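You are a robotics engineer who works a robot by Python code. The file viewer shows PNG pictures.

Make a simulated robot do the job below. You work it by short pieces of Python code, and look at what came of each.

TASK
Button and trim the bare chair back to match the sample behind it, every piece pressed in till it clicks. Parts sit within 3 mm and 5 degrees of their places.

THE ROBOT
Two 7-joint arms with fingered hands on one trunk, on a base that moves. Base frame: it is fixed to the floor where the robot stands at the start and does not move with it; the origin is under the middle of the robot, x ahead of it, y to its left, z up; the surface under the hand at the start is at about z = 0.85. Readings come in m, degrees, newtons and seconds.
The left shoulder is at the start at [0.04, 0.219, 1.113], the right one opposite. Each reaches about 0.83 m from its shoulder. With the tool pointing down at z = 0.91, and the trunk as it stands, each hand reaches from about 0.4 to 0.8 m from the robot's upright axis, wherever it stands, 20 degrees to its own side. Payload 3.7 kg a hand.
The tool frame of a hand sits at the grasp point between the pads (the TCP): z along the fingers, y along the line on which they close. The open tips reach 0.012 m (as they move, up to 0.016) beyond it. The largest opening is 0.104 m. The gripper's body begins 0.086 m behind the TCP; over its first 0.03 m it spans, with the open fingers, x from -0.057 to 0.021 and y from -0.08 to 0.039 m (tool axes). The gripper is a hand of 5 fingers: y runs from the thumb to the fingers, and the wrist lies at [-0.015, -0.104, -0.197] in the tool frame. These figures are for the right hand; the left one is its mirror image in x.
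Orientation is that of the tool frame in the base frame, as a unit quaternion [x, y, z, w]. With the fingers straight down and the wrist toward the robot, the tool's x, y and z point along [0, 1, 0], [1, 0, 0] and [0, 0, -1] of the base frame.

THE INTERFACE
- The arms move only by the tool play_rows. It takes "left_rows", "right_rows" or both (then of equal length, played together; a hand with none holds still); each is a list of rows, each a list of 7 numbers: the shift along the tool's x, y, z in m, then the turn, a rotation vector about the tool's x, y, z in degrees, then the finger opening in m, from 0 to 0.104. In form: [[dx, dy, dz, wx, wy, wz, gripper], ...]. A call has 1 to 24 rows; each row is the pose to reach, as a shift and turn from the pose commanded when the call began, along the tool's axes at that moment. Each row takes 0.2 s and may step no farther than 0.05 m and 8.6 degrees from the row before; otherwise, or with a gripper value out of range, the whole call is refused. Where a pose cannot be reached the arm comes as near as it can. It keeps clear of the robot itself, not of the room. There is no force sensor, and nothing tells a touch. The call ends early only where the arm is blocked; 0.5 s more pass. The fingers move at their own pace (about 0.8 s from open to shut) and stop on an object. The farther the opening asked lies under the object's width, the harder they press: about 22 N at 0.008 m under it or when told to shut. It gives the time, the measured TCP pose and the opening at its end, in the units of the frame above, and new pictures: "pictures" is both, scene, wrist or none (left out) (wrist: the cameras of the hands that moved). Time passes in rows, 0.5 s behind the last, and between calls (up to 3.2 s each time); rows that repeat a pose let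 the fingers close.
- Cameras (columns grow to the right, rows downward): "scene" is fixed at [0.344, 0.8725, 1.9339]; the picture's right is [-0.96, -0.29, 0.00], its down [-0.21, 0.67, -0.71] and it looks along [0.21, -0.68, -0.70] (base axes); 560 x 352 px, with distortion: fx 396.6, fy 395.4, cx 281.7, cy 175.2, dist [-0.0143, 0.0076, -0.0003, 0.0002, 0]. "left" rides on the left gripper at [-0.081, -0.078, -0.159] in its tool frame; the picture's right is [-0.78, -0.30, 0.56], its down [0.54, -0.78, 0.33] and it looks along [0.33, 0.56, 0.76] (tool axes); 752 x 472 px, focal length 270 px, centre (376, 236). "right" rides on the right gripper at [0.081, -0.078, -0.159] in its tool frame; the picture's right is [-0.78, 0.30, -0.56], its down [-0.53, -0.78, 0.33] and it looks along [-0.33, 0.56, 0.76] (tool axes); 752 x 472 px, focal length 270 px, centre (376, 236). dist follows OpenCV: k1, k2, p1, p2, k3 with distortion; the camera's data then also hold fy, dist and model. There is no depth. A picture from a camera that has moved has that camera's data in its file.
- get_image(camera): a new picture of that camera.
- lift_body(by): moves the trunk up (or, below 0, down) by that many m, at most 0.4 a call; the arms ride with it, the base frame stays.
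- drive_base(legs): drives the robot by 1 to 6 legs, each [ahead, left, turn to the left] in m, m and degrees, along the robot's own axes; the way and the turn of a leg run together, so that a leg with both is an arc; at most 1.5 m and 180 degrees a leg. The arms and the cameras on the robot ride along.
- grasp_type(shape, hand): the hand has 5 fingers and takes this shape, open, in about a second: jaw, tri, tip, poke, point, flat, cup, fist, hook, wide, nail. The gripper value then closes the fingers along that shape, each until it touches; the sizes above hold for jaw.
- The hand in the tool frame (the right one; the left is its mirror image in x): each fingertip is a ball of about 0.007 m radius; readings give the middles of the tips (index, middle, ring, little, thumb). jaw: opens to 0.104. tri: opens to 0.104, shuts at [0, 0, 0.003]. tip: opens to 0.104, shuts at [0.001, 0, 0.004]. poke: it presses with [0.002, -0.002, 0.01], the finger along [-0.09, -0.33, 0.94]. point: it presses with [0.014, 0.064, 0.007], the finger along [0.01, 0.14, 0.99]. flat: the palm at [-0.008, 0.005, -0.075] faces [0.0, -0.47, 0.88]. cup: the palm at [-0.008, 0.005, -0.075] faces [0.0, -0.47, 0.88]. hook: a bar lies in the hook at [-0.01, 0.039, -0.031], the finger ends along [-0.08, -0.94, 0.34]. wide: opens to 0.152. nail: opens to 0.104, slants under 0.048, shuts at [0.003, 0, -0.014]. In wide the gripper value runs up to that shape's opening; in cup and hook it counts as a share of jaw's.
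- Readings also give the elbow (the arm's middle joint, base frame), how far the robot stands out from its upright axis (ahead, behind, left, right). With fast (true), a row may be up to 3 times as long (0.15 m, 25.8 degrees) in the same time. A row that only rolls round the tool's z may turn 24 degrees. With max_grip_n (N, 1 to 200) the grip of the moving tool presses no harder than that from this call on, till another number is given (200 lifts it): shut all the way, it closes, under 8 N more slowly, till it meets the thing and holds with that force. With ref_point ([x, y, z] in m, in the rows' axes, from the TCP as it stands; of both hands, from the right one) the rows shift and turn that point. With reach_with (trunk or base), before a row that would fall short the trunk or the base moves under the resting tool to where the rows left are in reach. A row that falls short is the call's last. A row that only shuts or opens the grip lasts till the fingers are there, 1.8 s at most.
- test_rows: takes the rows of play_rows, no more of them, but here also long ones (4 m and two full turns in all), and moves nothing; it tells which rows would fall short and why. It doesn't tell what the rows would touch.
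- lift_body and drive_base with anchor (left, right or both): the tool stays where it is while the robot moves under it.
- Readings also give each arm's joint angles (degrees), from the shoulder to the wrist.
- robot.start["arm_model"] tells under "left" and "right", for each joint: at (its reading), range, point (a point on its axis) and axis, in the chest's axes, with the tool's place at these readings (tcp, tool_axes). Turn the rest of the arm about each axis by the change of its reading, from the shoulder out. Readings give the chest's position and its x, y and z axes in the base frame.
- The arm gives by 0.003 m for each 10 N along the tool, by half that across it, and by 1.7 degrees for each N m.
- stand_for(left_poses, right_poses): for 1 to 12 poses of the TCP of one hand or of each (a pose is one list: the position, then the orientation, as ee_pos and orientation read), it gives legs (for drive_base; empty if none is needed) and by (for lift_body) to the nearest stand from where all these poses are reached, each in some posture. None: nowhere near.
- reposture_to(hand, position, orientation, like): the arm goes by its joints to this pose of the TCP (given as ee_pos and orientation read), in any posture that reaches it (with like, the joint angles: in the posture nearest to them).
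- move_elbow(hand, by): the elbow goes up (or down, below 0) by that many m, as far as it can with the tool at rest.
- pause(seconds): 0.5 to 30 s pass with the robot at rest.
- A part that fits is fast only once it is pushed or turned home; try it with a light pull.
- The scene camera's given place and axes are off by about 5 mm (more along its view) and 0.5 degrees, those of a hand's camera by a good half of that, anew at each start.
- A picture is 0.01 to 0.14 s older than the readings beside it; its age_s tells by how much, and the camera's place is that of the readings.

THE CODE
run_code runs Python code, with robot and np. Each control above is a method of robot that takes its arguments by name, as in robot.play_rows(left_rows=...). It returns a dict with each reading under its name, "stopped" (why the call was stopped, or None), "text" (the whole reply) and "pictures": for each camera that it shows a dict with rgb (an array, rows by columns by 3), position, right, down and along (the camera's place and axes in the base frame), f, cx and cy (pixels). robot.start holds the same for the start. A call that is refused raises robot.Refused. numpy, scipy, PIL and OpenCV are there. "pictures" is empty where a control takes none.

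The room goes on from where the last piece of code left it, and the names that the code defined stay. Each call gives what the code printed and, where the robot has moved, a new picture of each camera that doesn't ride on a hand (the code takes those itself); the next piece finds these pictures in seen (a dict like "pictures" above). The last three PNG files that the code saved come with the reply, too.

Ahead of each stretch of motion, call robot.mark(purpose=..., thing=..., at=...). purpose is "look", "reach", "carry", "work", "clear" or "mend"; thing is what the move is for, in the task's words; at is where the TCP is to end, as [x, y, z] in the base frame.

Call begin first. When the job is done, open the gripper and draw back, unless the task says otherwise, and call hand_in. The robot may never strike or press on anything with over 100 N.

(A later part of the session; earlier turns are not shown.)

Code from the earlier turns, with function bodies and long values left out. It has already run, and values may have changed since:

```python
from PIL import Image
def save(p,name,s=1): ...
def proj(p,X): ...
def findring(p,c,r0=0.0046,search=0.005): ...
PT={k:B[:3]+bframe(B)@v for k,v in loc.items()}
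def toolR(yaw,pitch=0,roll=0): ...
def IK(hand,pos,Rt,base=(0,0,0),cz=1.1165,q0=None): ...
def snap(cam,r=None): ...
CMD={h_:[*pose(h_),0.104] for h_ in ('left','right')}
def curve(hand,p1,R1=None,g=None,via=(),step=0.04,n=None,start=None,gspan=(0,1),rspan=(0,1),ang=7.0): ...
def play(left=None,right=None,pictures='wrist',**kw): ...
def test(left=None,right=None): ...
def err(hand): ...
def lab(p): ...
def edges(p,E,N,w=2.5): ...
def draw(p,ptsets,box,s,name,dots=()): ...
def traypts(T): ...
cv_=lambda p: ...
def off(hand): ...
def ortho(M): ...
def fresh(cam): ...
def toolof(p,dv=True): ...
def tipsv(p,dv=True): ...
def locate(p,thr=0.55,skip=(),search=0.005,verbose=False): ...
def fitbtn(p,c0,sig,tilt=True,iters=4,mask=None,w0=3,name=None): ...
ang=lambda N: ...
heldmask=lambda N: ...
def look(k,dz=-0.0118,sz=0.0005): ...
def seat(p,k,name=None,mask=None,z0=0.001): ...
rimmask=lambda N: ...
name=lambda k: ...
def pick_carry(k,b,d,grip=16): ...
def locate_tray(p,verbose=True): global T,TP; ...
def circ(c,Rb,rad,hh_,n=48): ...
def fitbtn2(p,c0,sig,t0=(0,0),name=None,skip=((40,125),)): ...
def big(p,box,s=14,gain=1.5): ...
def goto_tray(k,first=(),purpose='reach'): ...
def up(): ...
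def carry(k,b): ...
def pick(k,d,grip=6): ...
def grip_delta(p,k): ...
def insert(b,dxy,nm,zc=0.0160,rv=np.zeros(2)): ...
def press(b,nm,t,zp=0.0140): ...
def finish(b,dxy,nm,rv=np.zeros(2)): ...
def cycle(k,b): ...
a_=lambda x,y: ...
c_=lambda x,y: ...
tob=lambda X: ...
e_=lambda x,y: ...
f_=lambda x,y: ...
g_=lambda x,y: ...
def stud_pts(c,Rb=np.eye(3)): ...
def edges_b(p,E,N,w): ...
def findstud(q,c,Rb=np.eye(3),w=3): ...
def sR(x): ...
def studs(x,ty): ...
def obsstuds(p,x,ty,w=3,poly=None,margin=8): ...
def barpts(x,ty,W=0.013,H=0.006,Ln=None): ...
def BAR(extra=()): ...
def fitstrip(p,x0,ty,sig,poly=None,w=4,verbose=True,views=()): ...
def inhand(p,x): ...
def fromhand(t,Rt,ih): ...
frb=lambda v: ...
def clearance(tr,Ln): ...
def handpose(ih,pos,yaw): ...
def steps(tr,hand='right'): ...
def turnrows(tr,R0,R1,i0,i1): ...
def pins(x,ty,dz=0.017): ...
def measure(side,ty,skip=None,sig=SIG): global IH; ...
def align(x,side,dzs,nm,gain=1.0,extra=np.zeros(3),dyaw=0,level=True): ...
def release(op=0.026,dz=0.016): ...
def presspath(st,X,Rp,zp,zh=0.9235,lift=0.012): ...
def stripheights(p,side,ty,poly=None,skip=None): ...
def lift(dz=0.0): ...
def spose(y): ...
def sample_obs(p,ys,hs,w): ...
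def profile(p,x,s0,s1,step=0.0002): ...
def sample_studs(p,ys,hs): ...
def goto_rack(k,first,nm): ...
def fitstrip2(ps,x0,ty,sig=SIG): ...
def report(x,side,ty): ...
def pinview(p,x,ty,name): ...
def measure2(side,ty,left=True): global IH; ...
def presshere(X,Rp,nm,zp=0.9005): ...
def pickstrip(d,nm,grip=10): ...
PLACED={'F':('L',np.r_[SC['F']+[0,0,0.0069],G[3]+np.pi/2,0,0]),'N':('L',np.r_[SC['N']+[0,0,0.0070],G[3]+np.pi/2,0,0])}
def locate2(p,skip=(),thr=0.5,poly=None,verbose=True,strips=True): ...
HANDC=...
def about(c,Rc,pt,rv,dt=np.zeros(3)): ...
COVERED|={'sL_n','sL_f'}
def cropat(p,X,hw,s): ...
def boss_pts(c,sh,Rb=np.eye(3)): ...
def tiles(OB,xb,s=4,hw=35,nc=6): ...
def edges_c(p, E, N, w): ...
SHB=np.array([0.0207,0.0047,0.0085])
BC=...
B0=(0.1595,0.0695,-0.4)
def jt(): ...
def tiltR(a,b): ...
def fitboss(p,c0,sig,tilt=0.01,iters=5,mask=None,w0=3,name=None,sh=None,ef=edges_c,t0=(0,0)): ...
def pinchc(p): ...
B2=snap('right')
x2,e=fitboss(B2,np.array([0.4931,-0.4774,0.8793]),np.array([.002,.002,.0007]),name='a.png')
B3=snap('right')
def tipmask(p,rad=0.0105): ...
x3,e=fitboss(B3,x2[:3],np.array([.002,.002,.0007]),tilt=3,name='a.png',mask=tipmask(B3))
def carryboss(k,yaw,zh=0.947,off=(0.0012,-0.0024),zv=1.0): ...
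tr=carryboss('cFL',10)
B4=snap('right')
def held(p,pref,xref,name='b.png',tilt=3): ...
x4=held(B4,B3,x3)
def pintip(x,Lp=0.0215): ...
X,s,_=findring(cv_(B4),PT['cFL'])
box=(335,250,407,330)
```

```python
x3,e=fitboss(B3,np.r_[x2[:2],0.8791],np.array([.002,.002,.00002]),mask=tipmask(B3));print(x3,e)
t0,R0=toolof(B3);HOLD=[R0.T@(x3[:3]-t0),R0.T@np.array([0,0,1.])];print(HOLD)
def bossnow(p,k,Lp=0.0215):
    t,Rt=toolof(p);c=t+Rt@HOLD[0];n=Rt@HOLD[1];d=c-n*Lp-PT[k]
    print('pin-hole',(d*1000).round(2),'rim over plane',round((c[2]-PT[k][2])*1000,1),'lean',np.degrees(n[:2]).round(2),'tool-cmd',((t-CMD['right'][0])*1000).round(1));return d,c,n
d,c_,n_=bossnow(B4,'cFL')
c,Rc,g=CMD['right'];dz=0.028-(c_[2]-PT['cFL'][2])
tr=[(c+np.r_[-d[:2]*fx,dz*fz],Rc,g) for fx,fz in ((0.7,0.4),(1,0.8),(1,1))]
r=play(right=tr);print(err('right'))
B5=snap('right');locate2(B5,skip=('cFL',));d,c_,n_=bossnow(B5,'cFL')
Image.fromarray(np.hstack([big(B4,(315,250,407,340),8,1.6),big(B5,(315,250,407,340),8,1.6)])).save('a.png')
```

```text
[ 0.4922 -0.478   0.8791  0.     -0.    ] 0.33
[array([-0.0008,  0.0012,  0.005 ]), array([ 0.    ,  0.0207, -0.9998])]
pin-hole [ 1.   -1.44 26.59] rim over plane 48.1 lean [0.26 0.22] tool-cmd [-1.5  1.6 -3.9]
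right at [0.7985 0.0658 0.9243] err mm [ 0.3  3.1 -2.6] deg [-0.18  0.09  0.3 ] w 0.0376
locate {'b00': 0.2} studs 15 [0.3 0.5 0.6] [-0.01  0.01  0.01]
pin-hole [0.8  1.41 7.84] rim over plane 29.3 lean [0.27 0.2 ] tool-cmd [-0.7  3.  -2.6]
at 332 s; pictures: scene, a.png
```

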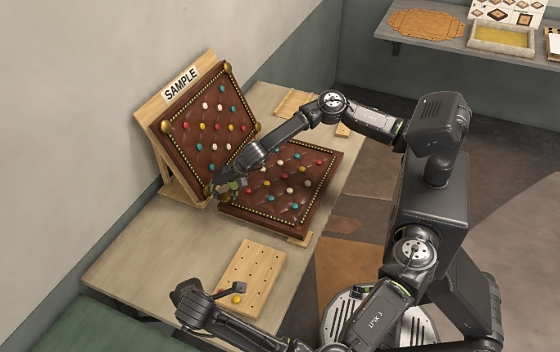

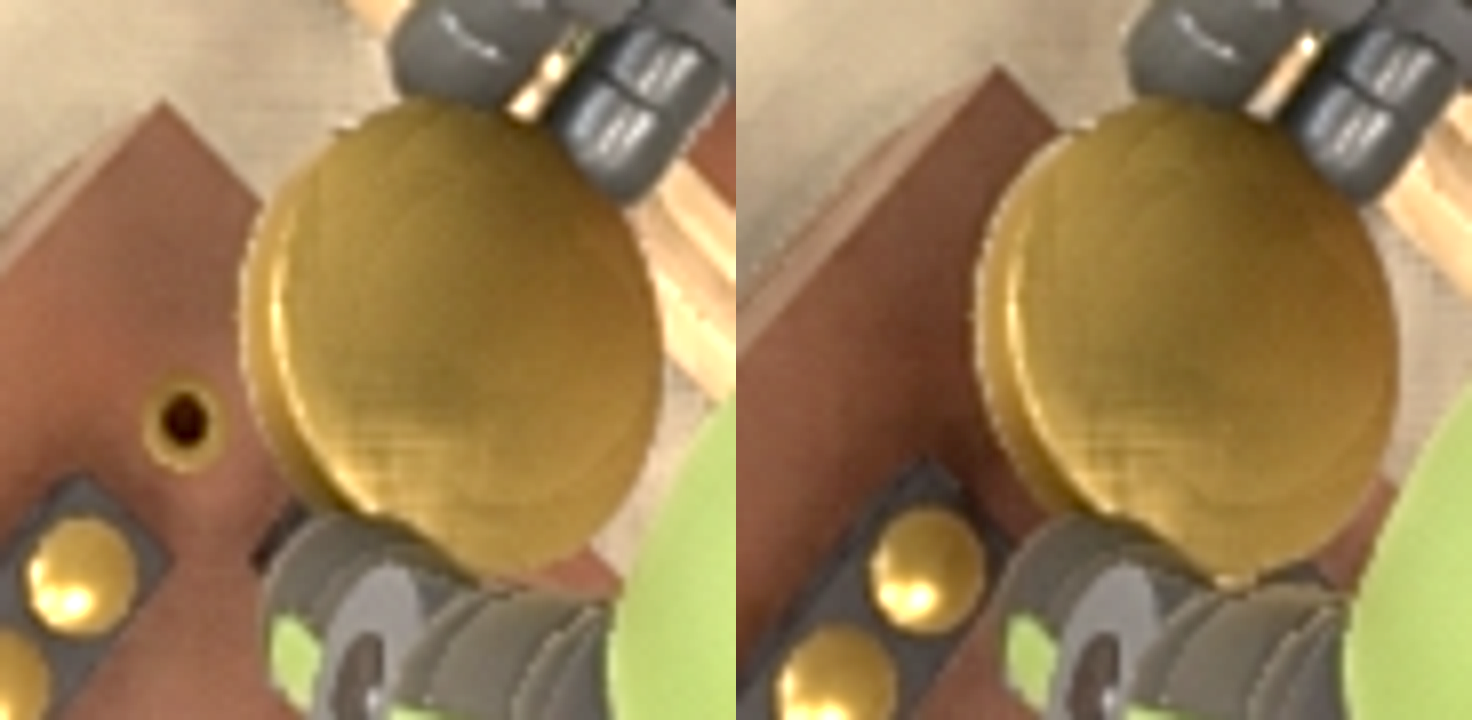

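```python
locate2(B4,skip=('cFL',));bossnow(B4,'cFL');X,s,_=findring(cv_(B4),PT['cFL']);print('ring',((X-PT['cFL'])*1000).round(2),s)
locate2(B4);bossnow(B4,'cFL')
# relative pose from matched studs
def studobs(p): 
    return {(sd,i):u for sd,(ty,xs) in PLACED.items() for i,u,_ in obsstuds(p,xs,ty,2.5,HANDC)}
o4,o5=studobs(B4),studobs(B5)
for k in o4:
    if k in o5:
        X=studs(PLACED[k[0]][1],PLACED[k[0]][0])[k[1]]
        print(k,(o4[k]-proj(cv_(B4),X)[0]).round(1),(o5[k]-proj(cv_(B5),X)[0]).round(1))
save(B5,'a.png',1.5)
```

```text
locate {'b00': 0.1} studs 15 [ 0.3 -0.3  0.4] [ 0.03  0.01 -0.02]
pin-hole [ 0.93 -1.17 26.72] rim over plane 48.2 lean [0.27 0.23] tool-cmd [-0.5  0.4 16.3]
ring [0.  0.2 0. ] 0.6762154
locate {'b00': 0.3, 'cFL': 0.2} studs 15 [ 0.4 -0.1  0.6] [0.03 0.02 0.01]
pin-hole [ 1.   -1.44 26.59] rim over plane 48.1 lean [0.26 0.22] tool-cmd [-0.5  0.2 16.1]
('F', 12) [-0.   0.4] [0.  0.2]
('F', 13) [-0.   0.3] [-0.1  0. ]
('F', 14) [0.1 0.2] [ 0.  -0.1]
('F', 15) [-0.1 -0. ] [-0.1 -0.3]
('F', 16) [0.  0.1] [-0.  -0.2]
('F', 17) [-0.1  0.2] [-0.  -0.2]
('F', 18) [-0.1  0. ] [-0.1 -0.2]
('F', 19) [-0.1  0. ] [-0.1 -0.3]
('L', 11) [ 0.4 -0. ] [-0.1  0.3]
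('L', 12) [ 0.3 -0.2] [-0.2  0.1]
('L', 13) [ 0.2 -0.2] [-0.1 -0.2]
('L', 14) [ 0.1 -0.2] [-0.2 -0.3]
('L', 15) [ 0.1 -0.2] [-0.2 -0.5]
('L', 16) [-0.  -0.3] [-0.3 -0.5]
('L', 17) [-0.1 -0.4] [-0.1 -0.8]
at 332 s; pictures: a.png
```

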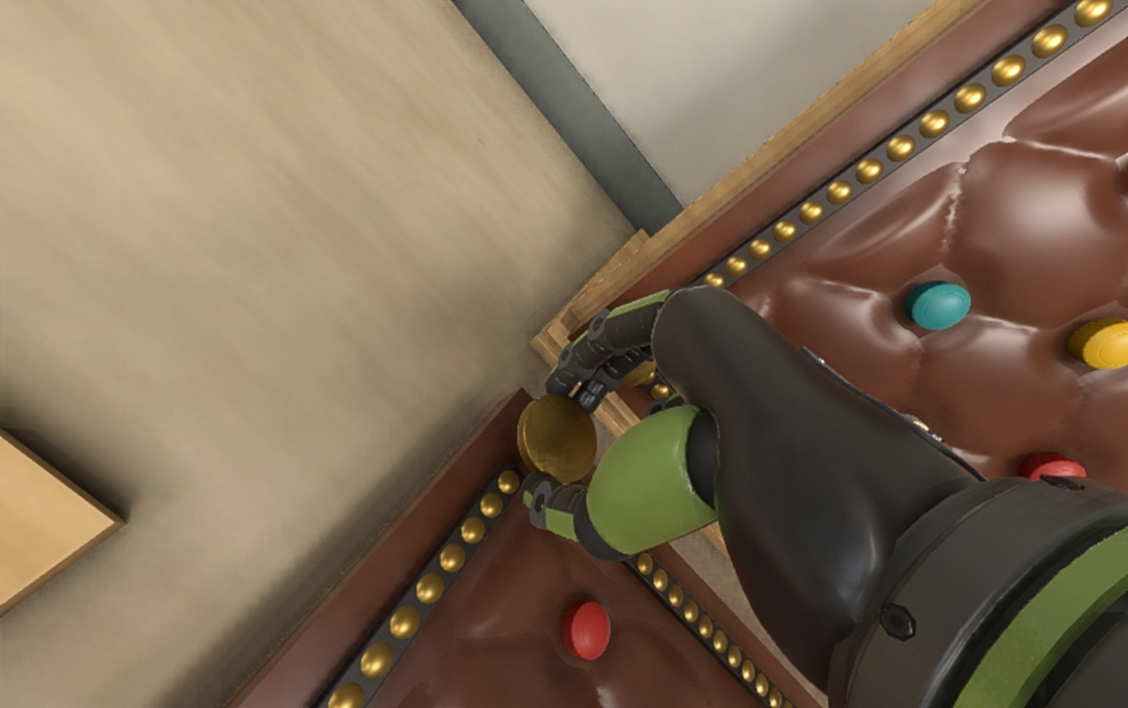

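```python
c,Rc,g=CMD['right'];dd=np.array([-0.00085,-0.00115,-0.0035])
r=play(right=[(c+dd*[1,1,0.6],Rc,g),(c+dd,Rc,g)]);print(err('right'))
B6=snap('right');locate2(B6,skip=('cFL',));d,c_,n_=bossnow(B6,'cFL')
Image.fromarray(np.hstack([big(B5,(315,250,407,340),8,1.6),big(B6,(315,250,407,340),8,1.6)])).save('a.png')
```

```text
right at [0.7964 0.0647 0.9205] err mm [-0.9  3.2 -2.9] deg [-0.02  0.1   0.3 ] w 0.0376
locate {'b00': 0.2} studs 14 [0.4 0.  1.3] [ 0.04 -0.01 -0.02]
pin-hole [-0.34 -0.14  4.54] rim over plane 26.0 lean [0.35 0.22] tool-cmd [-0.9  2.6 -2.4]
at 332 s; pictures: scene, a.png
```

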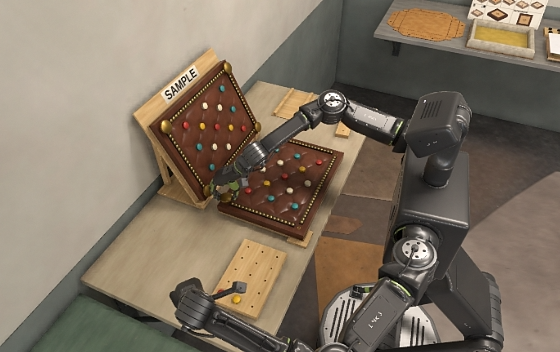

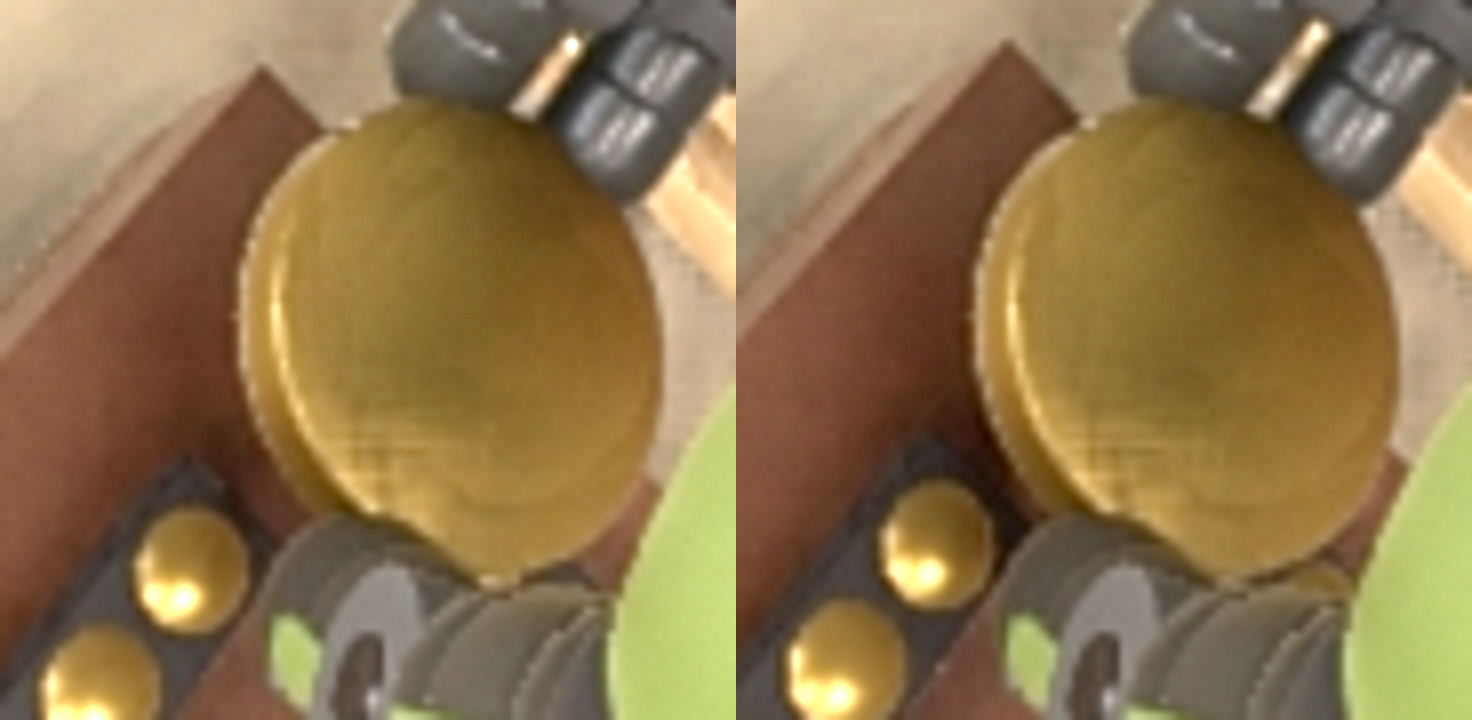

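```python
c,Rc,g=CMD['right'];dd=np.array([0.0002,0.0003,-0.0088])
r=play(right=[(c+dd*[1,1,f],Rc,g) for f in (0.25,0.5,0.75,1)]);print(err('right'))
B7=snap('right');locate2(B7,skip=('cFL',));d,c_,n_=bossnow(B7,'cFL')
Image.fromarray(np.hstack([big(B6,(315,250,407,340),8,1.6),big(B7,(315,250,407,340),8,1.6)])).save('a.png')
```

```text
right at [0.7973 0.0656 0.9114] err mm [-0.2  3.8 -3.2] deg [-0.16 -0.07  0.14] w 0.0376
locate {'b00': 0.2} studs 15 [ 0.7 -0.1  0.6] [ 0.03  0.02 -0.04]
pin-hole [-0.44  0.32 -4.49] rim over plane 17.0 lean [0.25 0.16] tool-cmd [-1.3  2.7 -2.6]
at 334 s; pictures: scene, a.png
```

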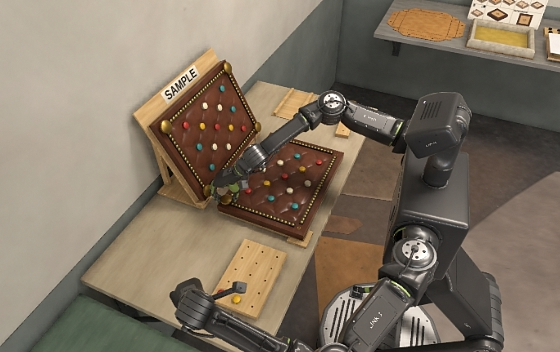

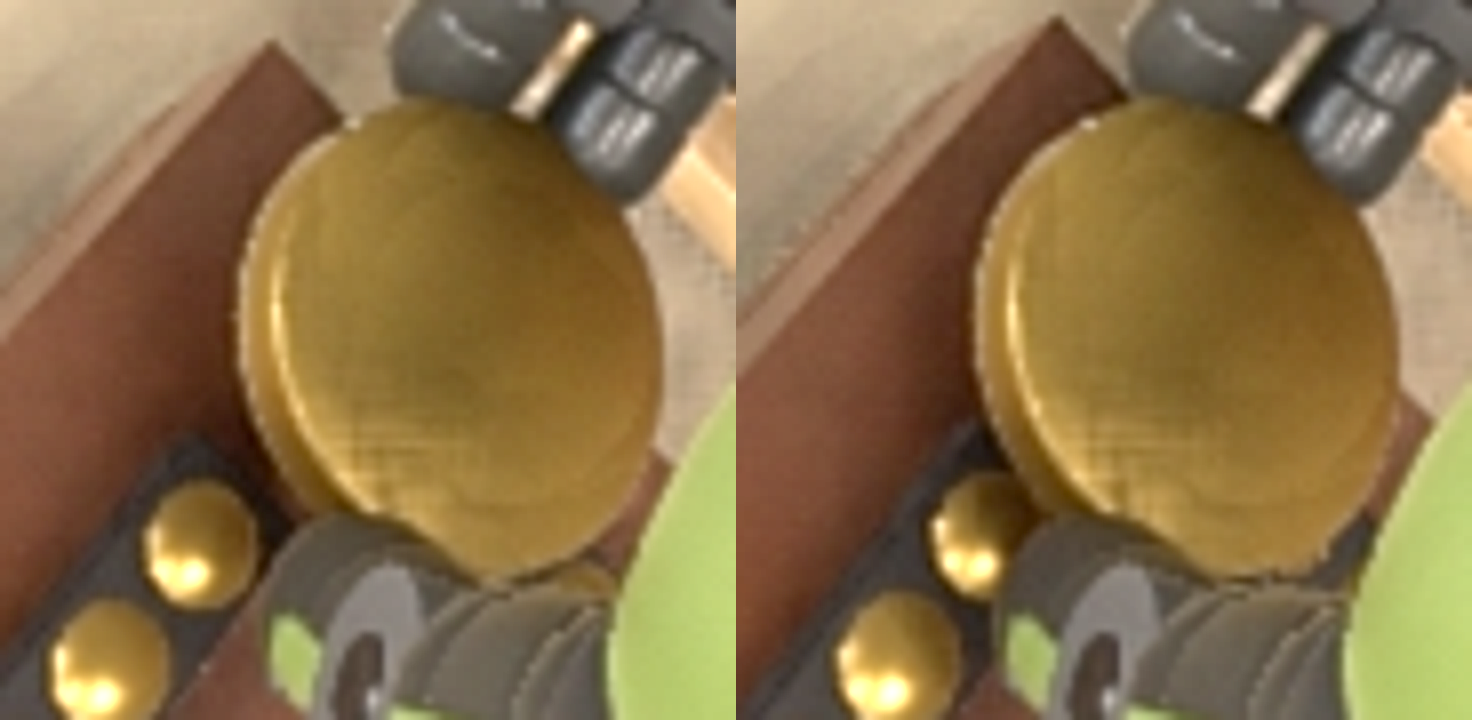

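```python
c,Rc,g=CMD['right'];c=c+[0,0,-0.0015]
robot.mark(purpose='clear',thing='corner boss',at=[float(c[0]),float(c[1]),0.927])
r=play(right=[(c,Rc,g),(c,Rc,0.052),(c+[0,0,0.006],Rc,0.052),(c+[0,0,0.015],Rc,0.052)]);print(err('right'))
B8=snap('right');locate2(B8,skip=('cFL',))
def bseat(p,k,name='a.png',z0=0.011,rad=0.0095,ef=edges_c,tilt=0.01,mask=None):
    x,e=fitboss(p,PT[k]+[0,0,z0],np.array([.0002,.0002,.004]),name=name,mask=mask or tipmask(p,rad),ef=ef,tilt=tilt)
    print(k,'rim bottom vs hole',((x[:3]-PT[k])*1000).round(2),np.degrees(x[3:]).round(1),'rms',e);return x
bseat(B8,'cFL',ef=edges,name='b.png');bseat(B8,'cFL');
```

```text
right at [0.7977 0.0641 0.926 ] err mm [ 0.2  2.3 -2.1] deg [-0.09  0.02  0.14] w 0.0521
locate {'b00': 0.1} studs 14 [1.3 0.3 0.2] [ 0.04  0.01 -0.08]
cFL rim bottom vs hole [-0.6   1.28 14.54] [-0. -0.] rms 0.29
cFL rim bottom vs hole [ 1.37 -0.44 11.05] [0. 0.] rms 0.38
at 335 s; pictures: scene, b.png, a.png
```

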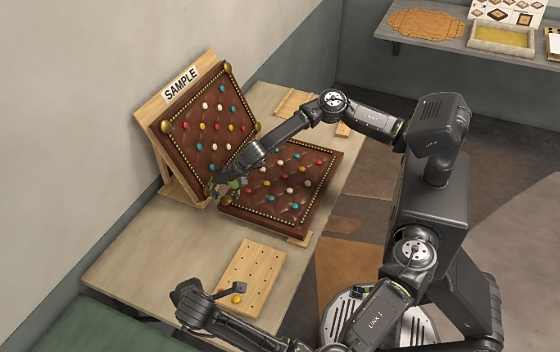

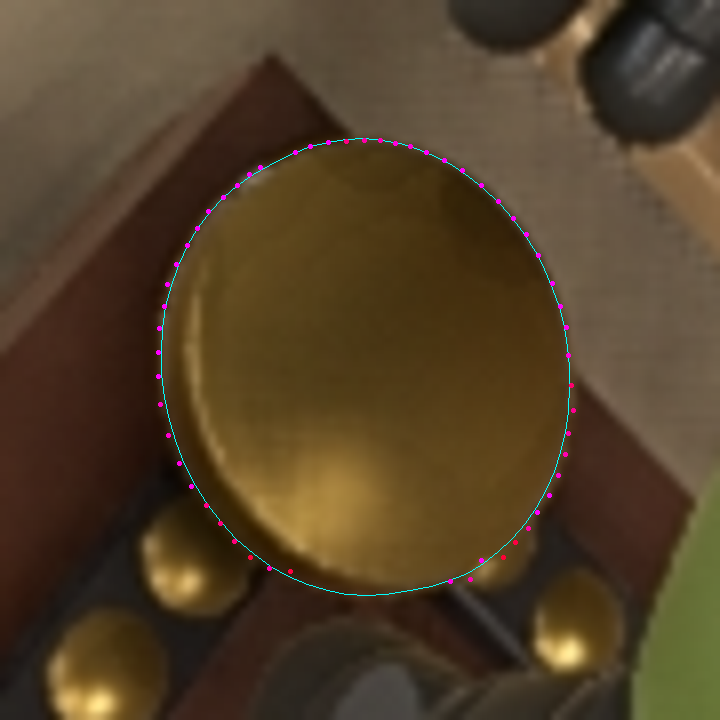

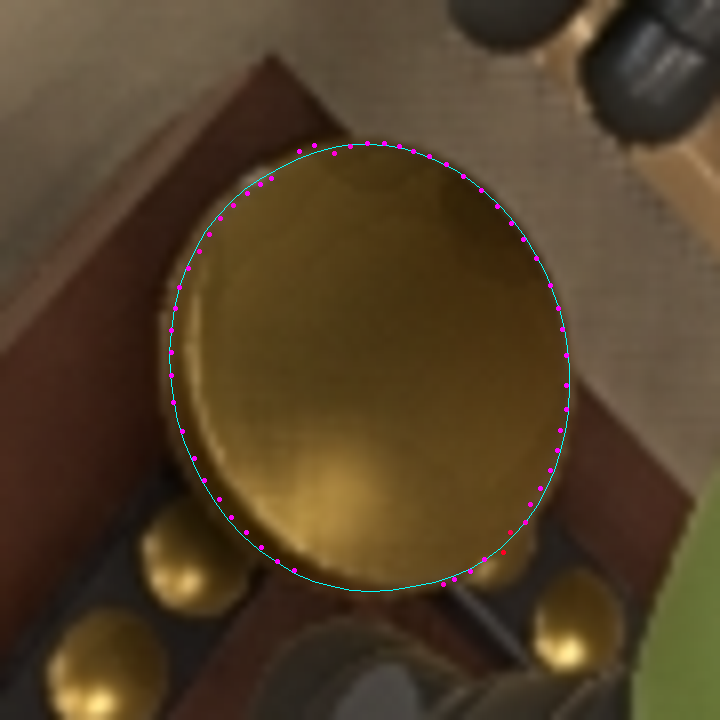

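```python
def bseat(p,k,name='a.png',z0=0.012,rad=0.0095,ef=edges,mask=None,sh=None):
    x,e=fitboss(p,PT[k]+[0,0,z0],np.array([.00001,.00001,.004]),name=name,mask=mask or tipmask(p,rad),ef=ef,sh=SHB2 if sh is None else sh)
    print(k,'rim bottom vs hole',((x[:3]-PT[k])*1000).round(2),'rms',e);return x
for rr in (0.0207,0.0209,0.0211,0.0213): bseat(B8,'cFL',sh=np.array([rr,0.0047,0.0085]),name=None)
SHB2=np.array([0.021,0.0047,0.0085])
c,Rc,g=CMD['right'];X=c[:2]+[0.0005,-0.0003]
robot.mark(purpose='work',thing='corner boss',at=[float(X[0]),float(X[1]),0.921])
tr=[(np.r_[X,0.931],Rc,0.025),(np.r_[X,0.931],Rc,0.0)]+[(np.r_[X,z],Rc,0.0) for z in (0.926,0.921,0.917,0.9145)]
r=play(right=tr,max_grip_n=12);print(err('right'))
B9=snap('right');locate2(B9,skip=('cFL',));print('tool z',toolof(B9)[0],B9['tips'][[0,1,4]]);bseat(B9,'cFL');
```

```text
cFL rim bottom vs hole [ 0.   0.  13.1] rms 0.5
cFL rim bottom vs hole [ 0.    0.   12.75] rms 0.48
cFL rim bottom vs hole [ 0.    0.   12.56] rms 0.39
cFL rim bottom vs hole [ 0.    0.   12.46] rms 0.3
right at [0.7976 0.0658 0.9222] err mm [-0.4  4.3  7.7] deg [ 0.1  -0.29  0.3 ] w 0.0001
locate {'b00': 0.2} studs 16 [0.8 0.3 0.2] [ 0.01  0.02 -0.03]
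tool z [0.7978 0.0649 0.9216] [[ 0.008   0.0015  0.0036]
 [-0.0105  0.0014  0.0033]
 [-0.0004 -0.0055  0.0027]]
cFL rim bottom vs hole [ 0.    0.   16.49] rms 0.35
at 338 s; pictures: scene, a.png
```

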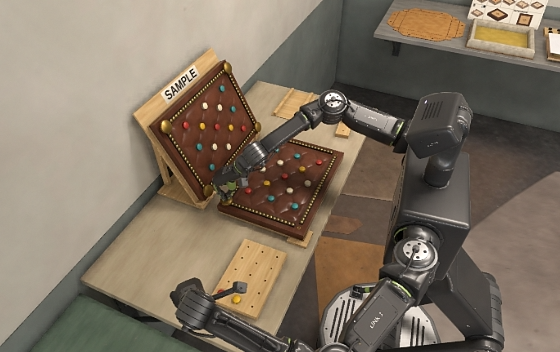

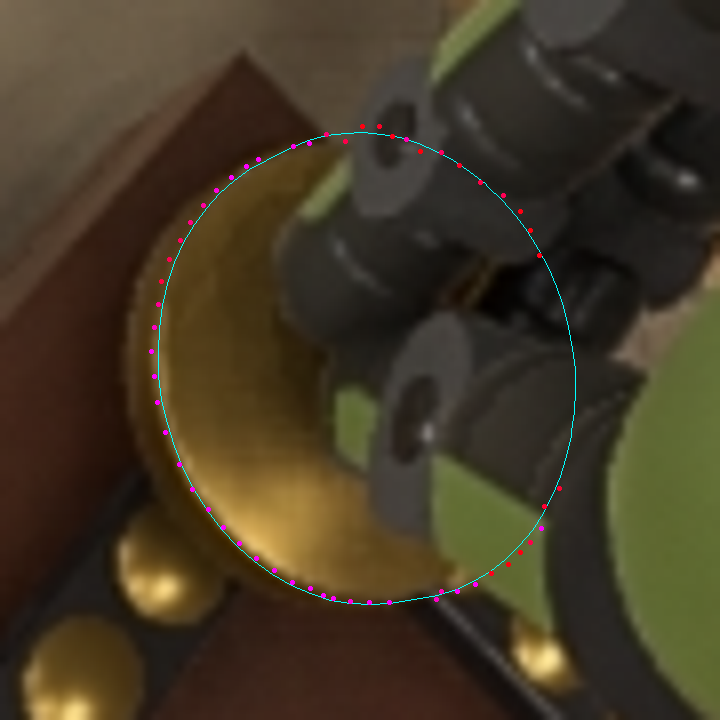

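```python
leftm=lambda E,N:((N[:,0]<-0.55)&(N[:,1]<0.45))*1.0
def bleft(p,k,name=None,z0=0.0115):
    x,e=fitboss(p,PT[k]+[0,0,z0],np.array([.00001,.00001,.004]),name=name,mask=leftm,ef=edges,sh=SHB2,w0=1.5)
    print(k,'rim bottom (near edge)',round((x[2]-PT[k][2])*1000,2),'rms',e);return x
bleft(B8,'cFL','a.png',0.0125);bleft(B9,'cFL','b.png');
```

```text
cFL rim bottom (near edge) 11.28 rms 0.37
cFL rim bottom (near edge) 9.84 rms 0.2
at 338 s; pictures: a.png, b.png
```

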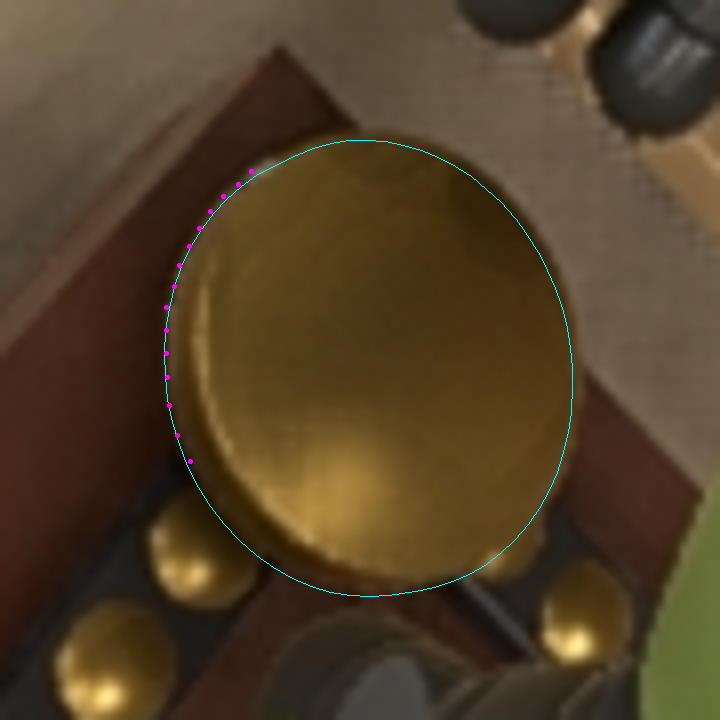

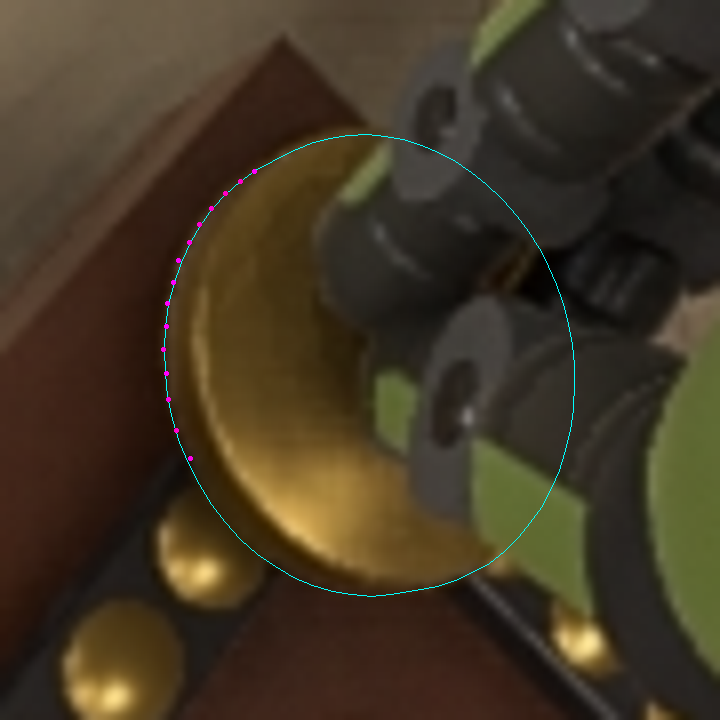

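```python
COVERED.add('cFL')
def toboss(i,yaw,zv=0.985,off=(-0.0003,-0.003)):
    c,Rc,g=CMD['right'];tr=[(np.r_[c[:2],0.926],Rc,g),(np.r_[c[:2],0.936],Rc,g)]
    H=np.r_[BC[i][:2]+off,0.910]
    return tr+curve('right',H,toolR(yaw,-1),0.054,via=[np.r_[c[:2]*0.96+H[:2]*0.04,zv],np.r_[H[:2],zv]],start=tr[-1],gspan=(0.3,0.8),rspan=(0.05,0.9),step=0.047)
tr=toboss(1,-55)
print(len(tr),steps(tr));print(np.array([t[0] for t in tr]).round(3)[::2]);t=test(right=tr[:24]);print(t)
print(IK('right',PT['cNL']+[0,0,.03],toolR(-88),B0,q0=jt()))
if t.startswith('every'):
    robot.mark(purpose='reach',thing='corner boss',at=[float(BC[1][0]),float(BC[1][1]),0.885])
    r=play(right=tr,max_grip_n=8);print(err('right'),jt())
    C1=snap('right');xc1,e=fitboss(C1,BC[1],np.array([.002,.002,.0005]),name='a.png',mask=tipmask(C1));print(xc1,e,pinchc(C1));save(C1,'b.png',1.5)
```

```text
23 (np.float64(0.04500221568302162), np.float64(4.91307634164779))
[[ 0.798  0.062  0.926]
 [ 0.793  0.052  0.944]
 [ 0.774  0.014  0.955]
 [ 0.746 -0.041  0.963]
 [ 0.712 -0.11   0.968]
 [ 0.673 -0.187  0.97 ]
 [ 0.633 -0.267  0.969]
 [ 0.593 -0.346  0.965]
 [ 0.556 -0.419  0.958]
 [ 0.525 -0.481  0.947]
 [ 0.501 -0.527  0.932]
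 [ 0.492 -0.547  0.91 ]]
every row is in reach
right fingertips at the last pose, as now bent (base frame): [[0.499, -0.541, 0.906], [0.483, -0.55, 0.907], [0.466, -0.551, 0.972], [0.456, -0.556, 0.977], [0.488, -0.54, 0.908]]
(array([ 115.,  -12., -115.,   87.,  -64.,  101.,   -5.]), 0.0)
right at [ 0.4922 -0.5435  0.9105] err mm [0.7 3.1 0.5] deg [-0.57  0.02  0.16] w 0.0524 [126.2, 110.4, -118.4, 110.6, -131.5, 78.6, -122.5]
[ 0.4919 -0.5424  0.8797 -0.     -0.    ] 0.24 [ 0.4919 -0.543   0.9088]
at 344 s; pictures: scene, a.png, b.png
```

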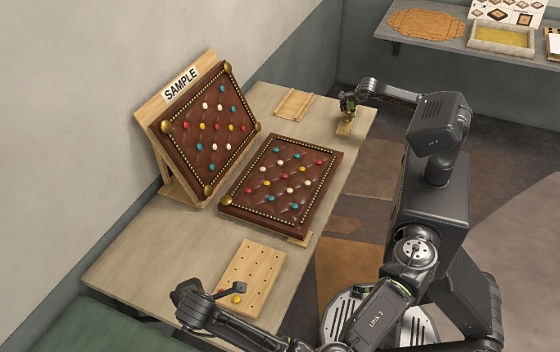

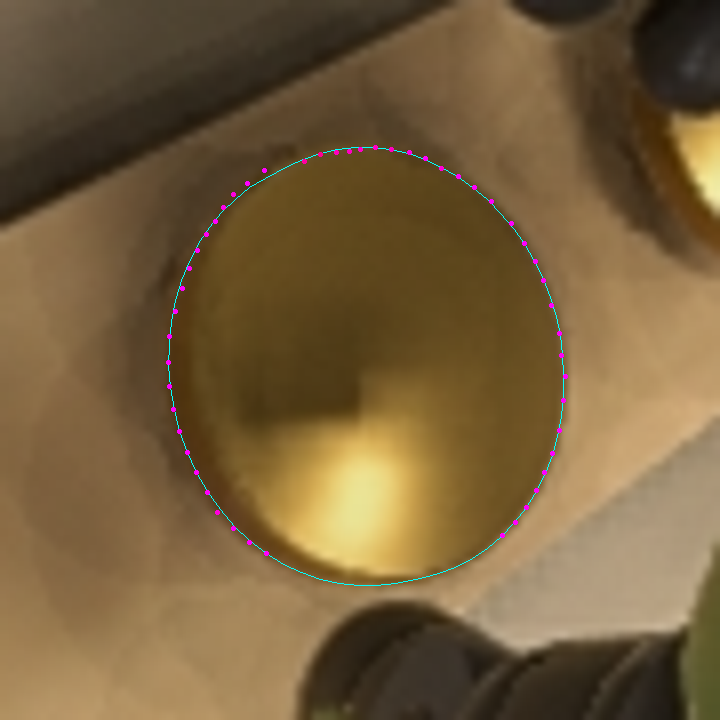

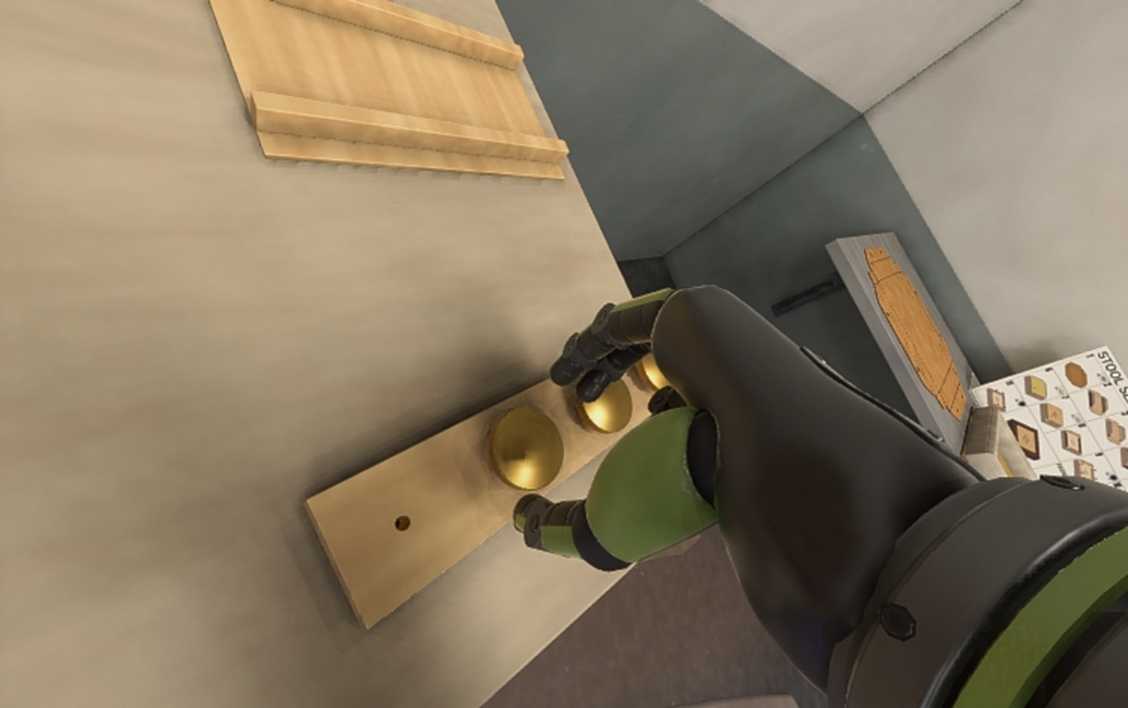

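```python
def grabboss(p,x):
    c,Rc,g=CMD['right'];d=np.r_[x[:2],x[2]+0.0017]-pinchc(p);print('down',(d*1000).round(1))
    tr=[(c+d*[1,1,f],Rc,g) for f in (0.38,0.76,0.96,1.0)]+[(c+d,Rc,0.046),(c+d,Rc,0.030),(c+d,Rc,0.030)]
    play(right=tr,max_grip_n=8);print(err('right'))
    p3=snap('right');t0,R0=toolof(p3)
    for tl in (3,0.01):
        x3,e=fitboss(p3,np.r_[x[:2],0.8793],np.array([.002,.002,.0005]),tilt=tl,mask=tipmask(p3),name='a.png');print(x3[:3],np.degrees(x3[3:]).round(1),e,'in tool',(R0.T@(x3[:3]-t0)*1000).round(2))
    print(p3['tips'][[0,1,4]]*1000)
    Image.fromarray(np.hstack([big(B3,(315,250,407,340),8,1.6),big(p3,(315,250,407,340),8,1.6)])).save('b.png')
    return p3,x3
C3,xc3=grabboss(C1,xc1)
```

```text
down [ -0.1   0.5 -27.4]
right at [ 0.4908 -0.5422  0.882 ] err mm [-0.6  3.9 -0.6] deg [-0.57  0.02  0.16] w 0.0367
[ 0.4925 -0.5422  0.879 ] [ 0.8 -1. ] 0.19 in tool [1.71 0.29 2.64]
[ 0.4922 -0.5428  0.8781] [ 0. -0.] 0.22 in tool [1.2  0.62 3.52]
[[  9.2  25.3   4.5]
 [ -8.9  23.9   4.3]
 [  0.2 -26.1   3.2]]
at 347 s; pictures: scene, a.png, b.png
```

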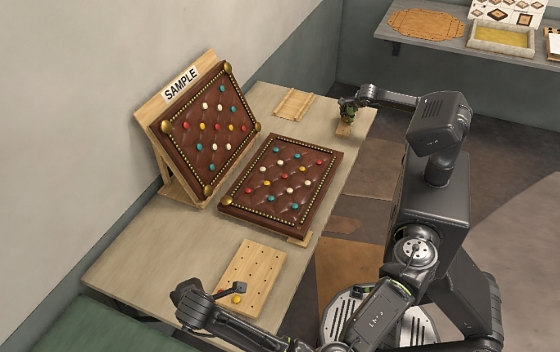

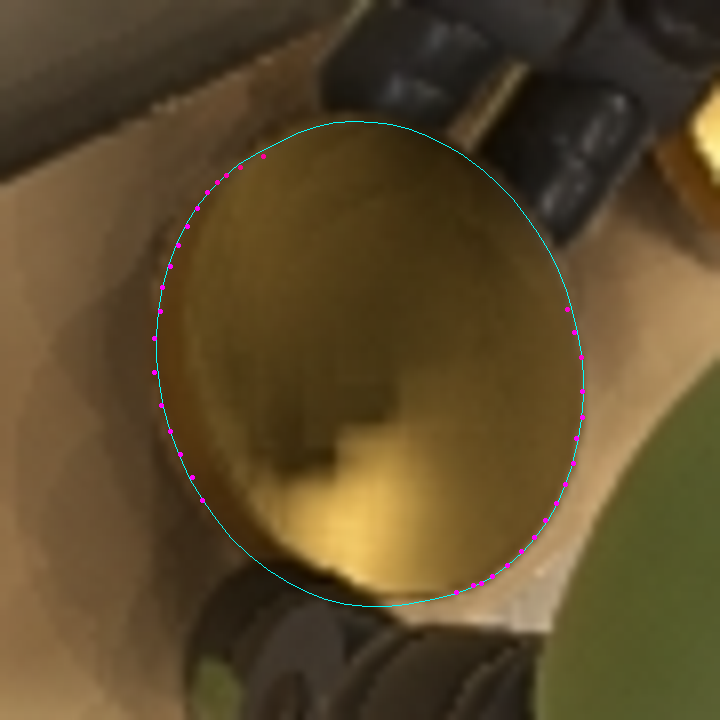

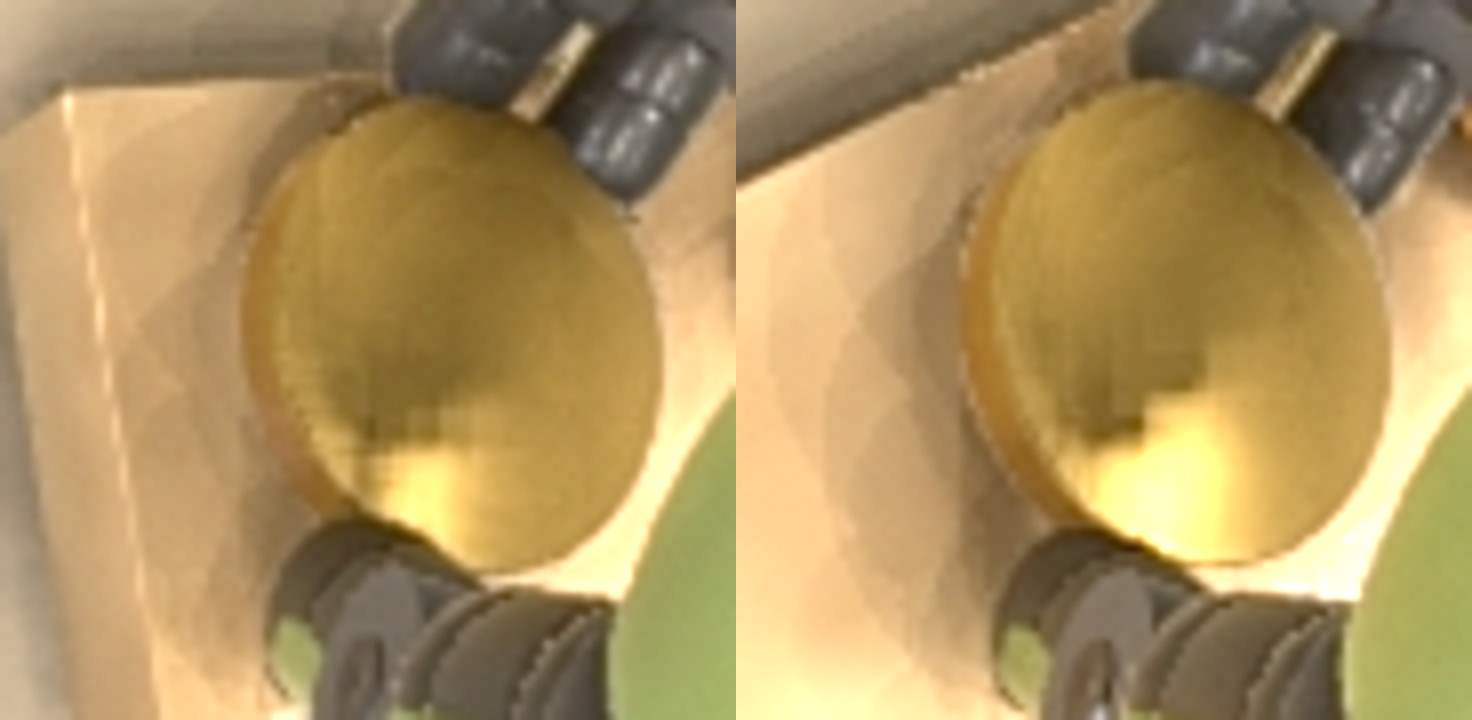

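```python
def sethold(p,x):
    x3,e=fitboss(p,x[:3]+[0,0,0.0005],np.array([.002,.002,.00002]),mask=tipmask(p))
    t0,R0=toolof(p);HOLD[:]=[R0.T@(x3[:3]-t0),R0.T@np.array([0,0,1.])];print('hold',HOLD[0]*1000,HOLD[1])
sethold(C3,xc3)
Rp=toolR(-88,-1);off=np.array([0.0012,-0.0026])-(Rp@HOLD[0])[:2]
tr=carryboss('cNL',-88,zh=0.944,off=off)
print(len(tr),steps(tr));print(np.array([t[0] for t in tr]).round(3)[::2]);t=test(right=tr[:24]);print(t)
def hover(k,pref):
    p=snap('right');locate2(p);out=bossnow(p,k)
    X,s,_=findring(cv_(p),PT[k]);print('ring',((X-PT[k])*1000).round(2),s)
    Image.fromarray(np.hstack([big(pref,(315,250,407,340),8,1.6),big(p,(315,250,407,340),8,1.6)])).save('a.png');save(p,'b.png',1.5)
    return p,out
if t.startswith('every'):
    robot.mark(purpose='carry',thing='corner boss',at=[float(PT['cNL'][0]),float(PT['cNL'][1]),0.91])
    r=play(right=tr);print(err('right'),jt())
    C4,(d,c_,n_)=hover('cNL',C3)
```

```text
hold [1.4542 0.4646 3.0149] [-0.0014  0.023  -0.9997]
24 (np.float64(0.04292393112282611), np.float64(2.4369901217191967))
[[ 0.491 -0.546  0.887]
 [ 0.491 -0.546  0.905]
 [ 0.492 -0.53   0.93 ]
 [ 0.495 -0.483  0.95 ]
 [ 0.499 -0.417  0.965]
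 [ 0.504 -0.34   0.975]
 [ 0.509 -0.256  0.98 ]
 [ 0.514 -0.17   0.982]
 [ 0.519 -0.089  0.98 ]
 [ 0.523 -0.016  0.975]
 [ 0.526  0.044  0.966]
 [ 0.529  0.083  0.953]]
every row is in reach
right fingertips at the last pose, as now bent (base frame): [[0.538, 0.07, 0.938], [0.52, 0.071, 0.938], [0.503, 0.103, 1.001], [0.492, 0.103, 1.007], [0.528, 0.121, 0.937]]
right at [0.5273 0.0958 0.9414] err mm [-2.   3.9 -2.6] deg [-0.26  0.24 -0.05] w 0.0344 [107.3, -9.3, -104.9, 87.5, -71.5, 112.2, -0.3]
locate {'b00': 0.2, 'b01': 0.1, 'b10': 0.1, 'b11': 0.1, 'b20': 0.1, 'b21': 0.2, 'b22': 0.3, 'b30': 0.2, 'b31': 0.3, 'b40': 0.2, 'b41': 0.1, 'b42': 0.2, 'cNL': 0.2} studs 27 [-0.6 -0.1  1.2] [-0.    0.03 -0.01]
pin-hole [-1.24  0.26 27.53] rim over plane 49.0 lean [ 0.12 -0.11] tool-cmd [-2.4  2.8 -1.9]
ring [ 0. -0.  0.] 0.65989
at 352 s; pictures: scene, a.png, b.png
```

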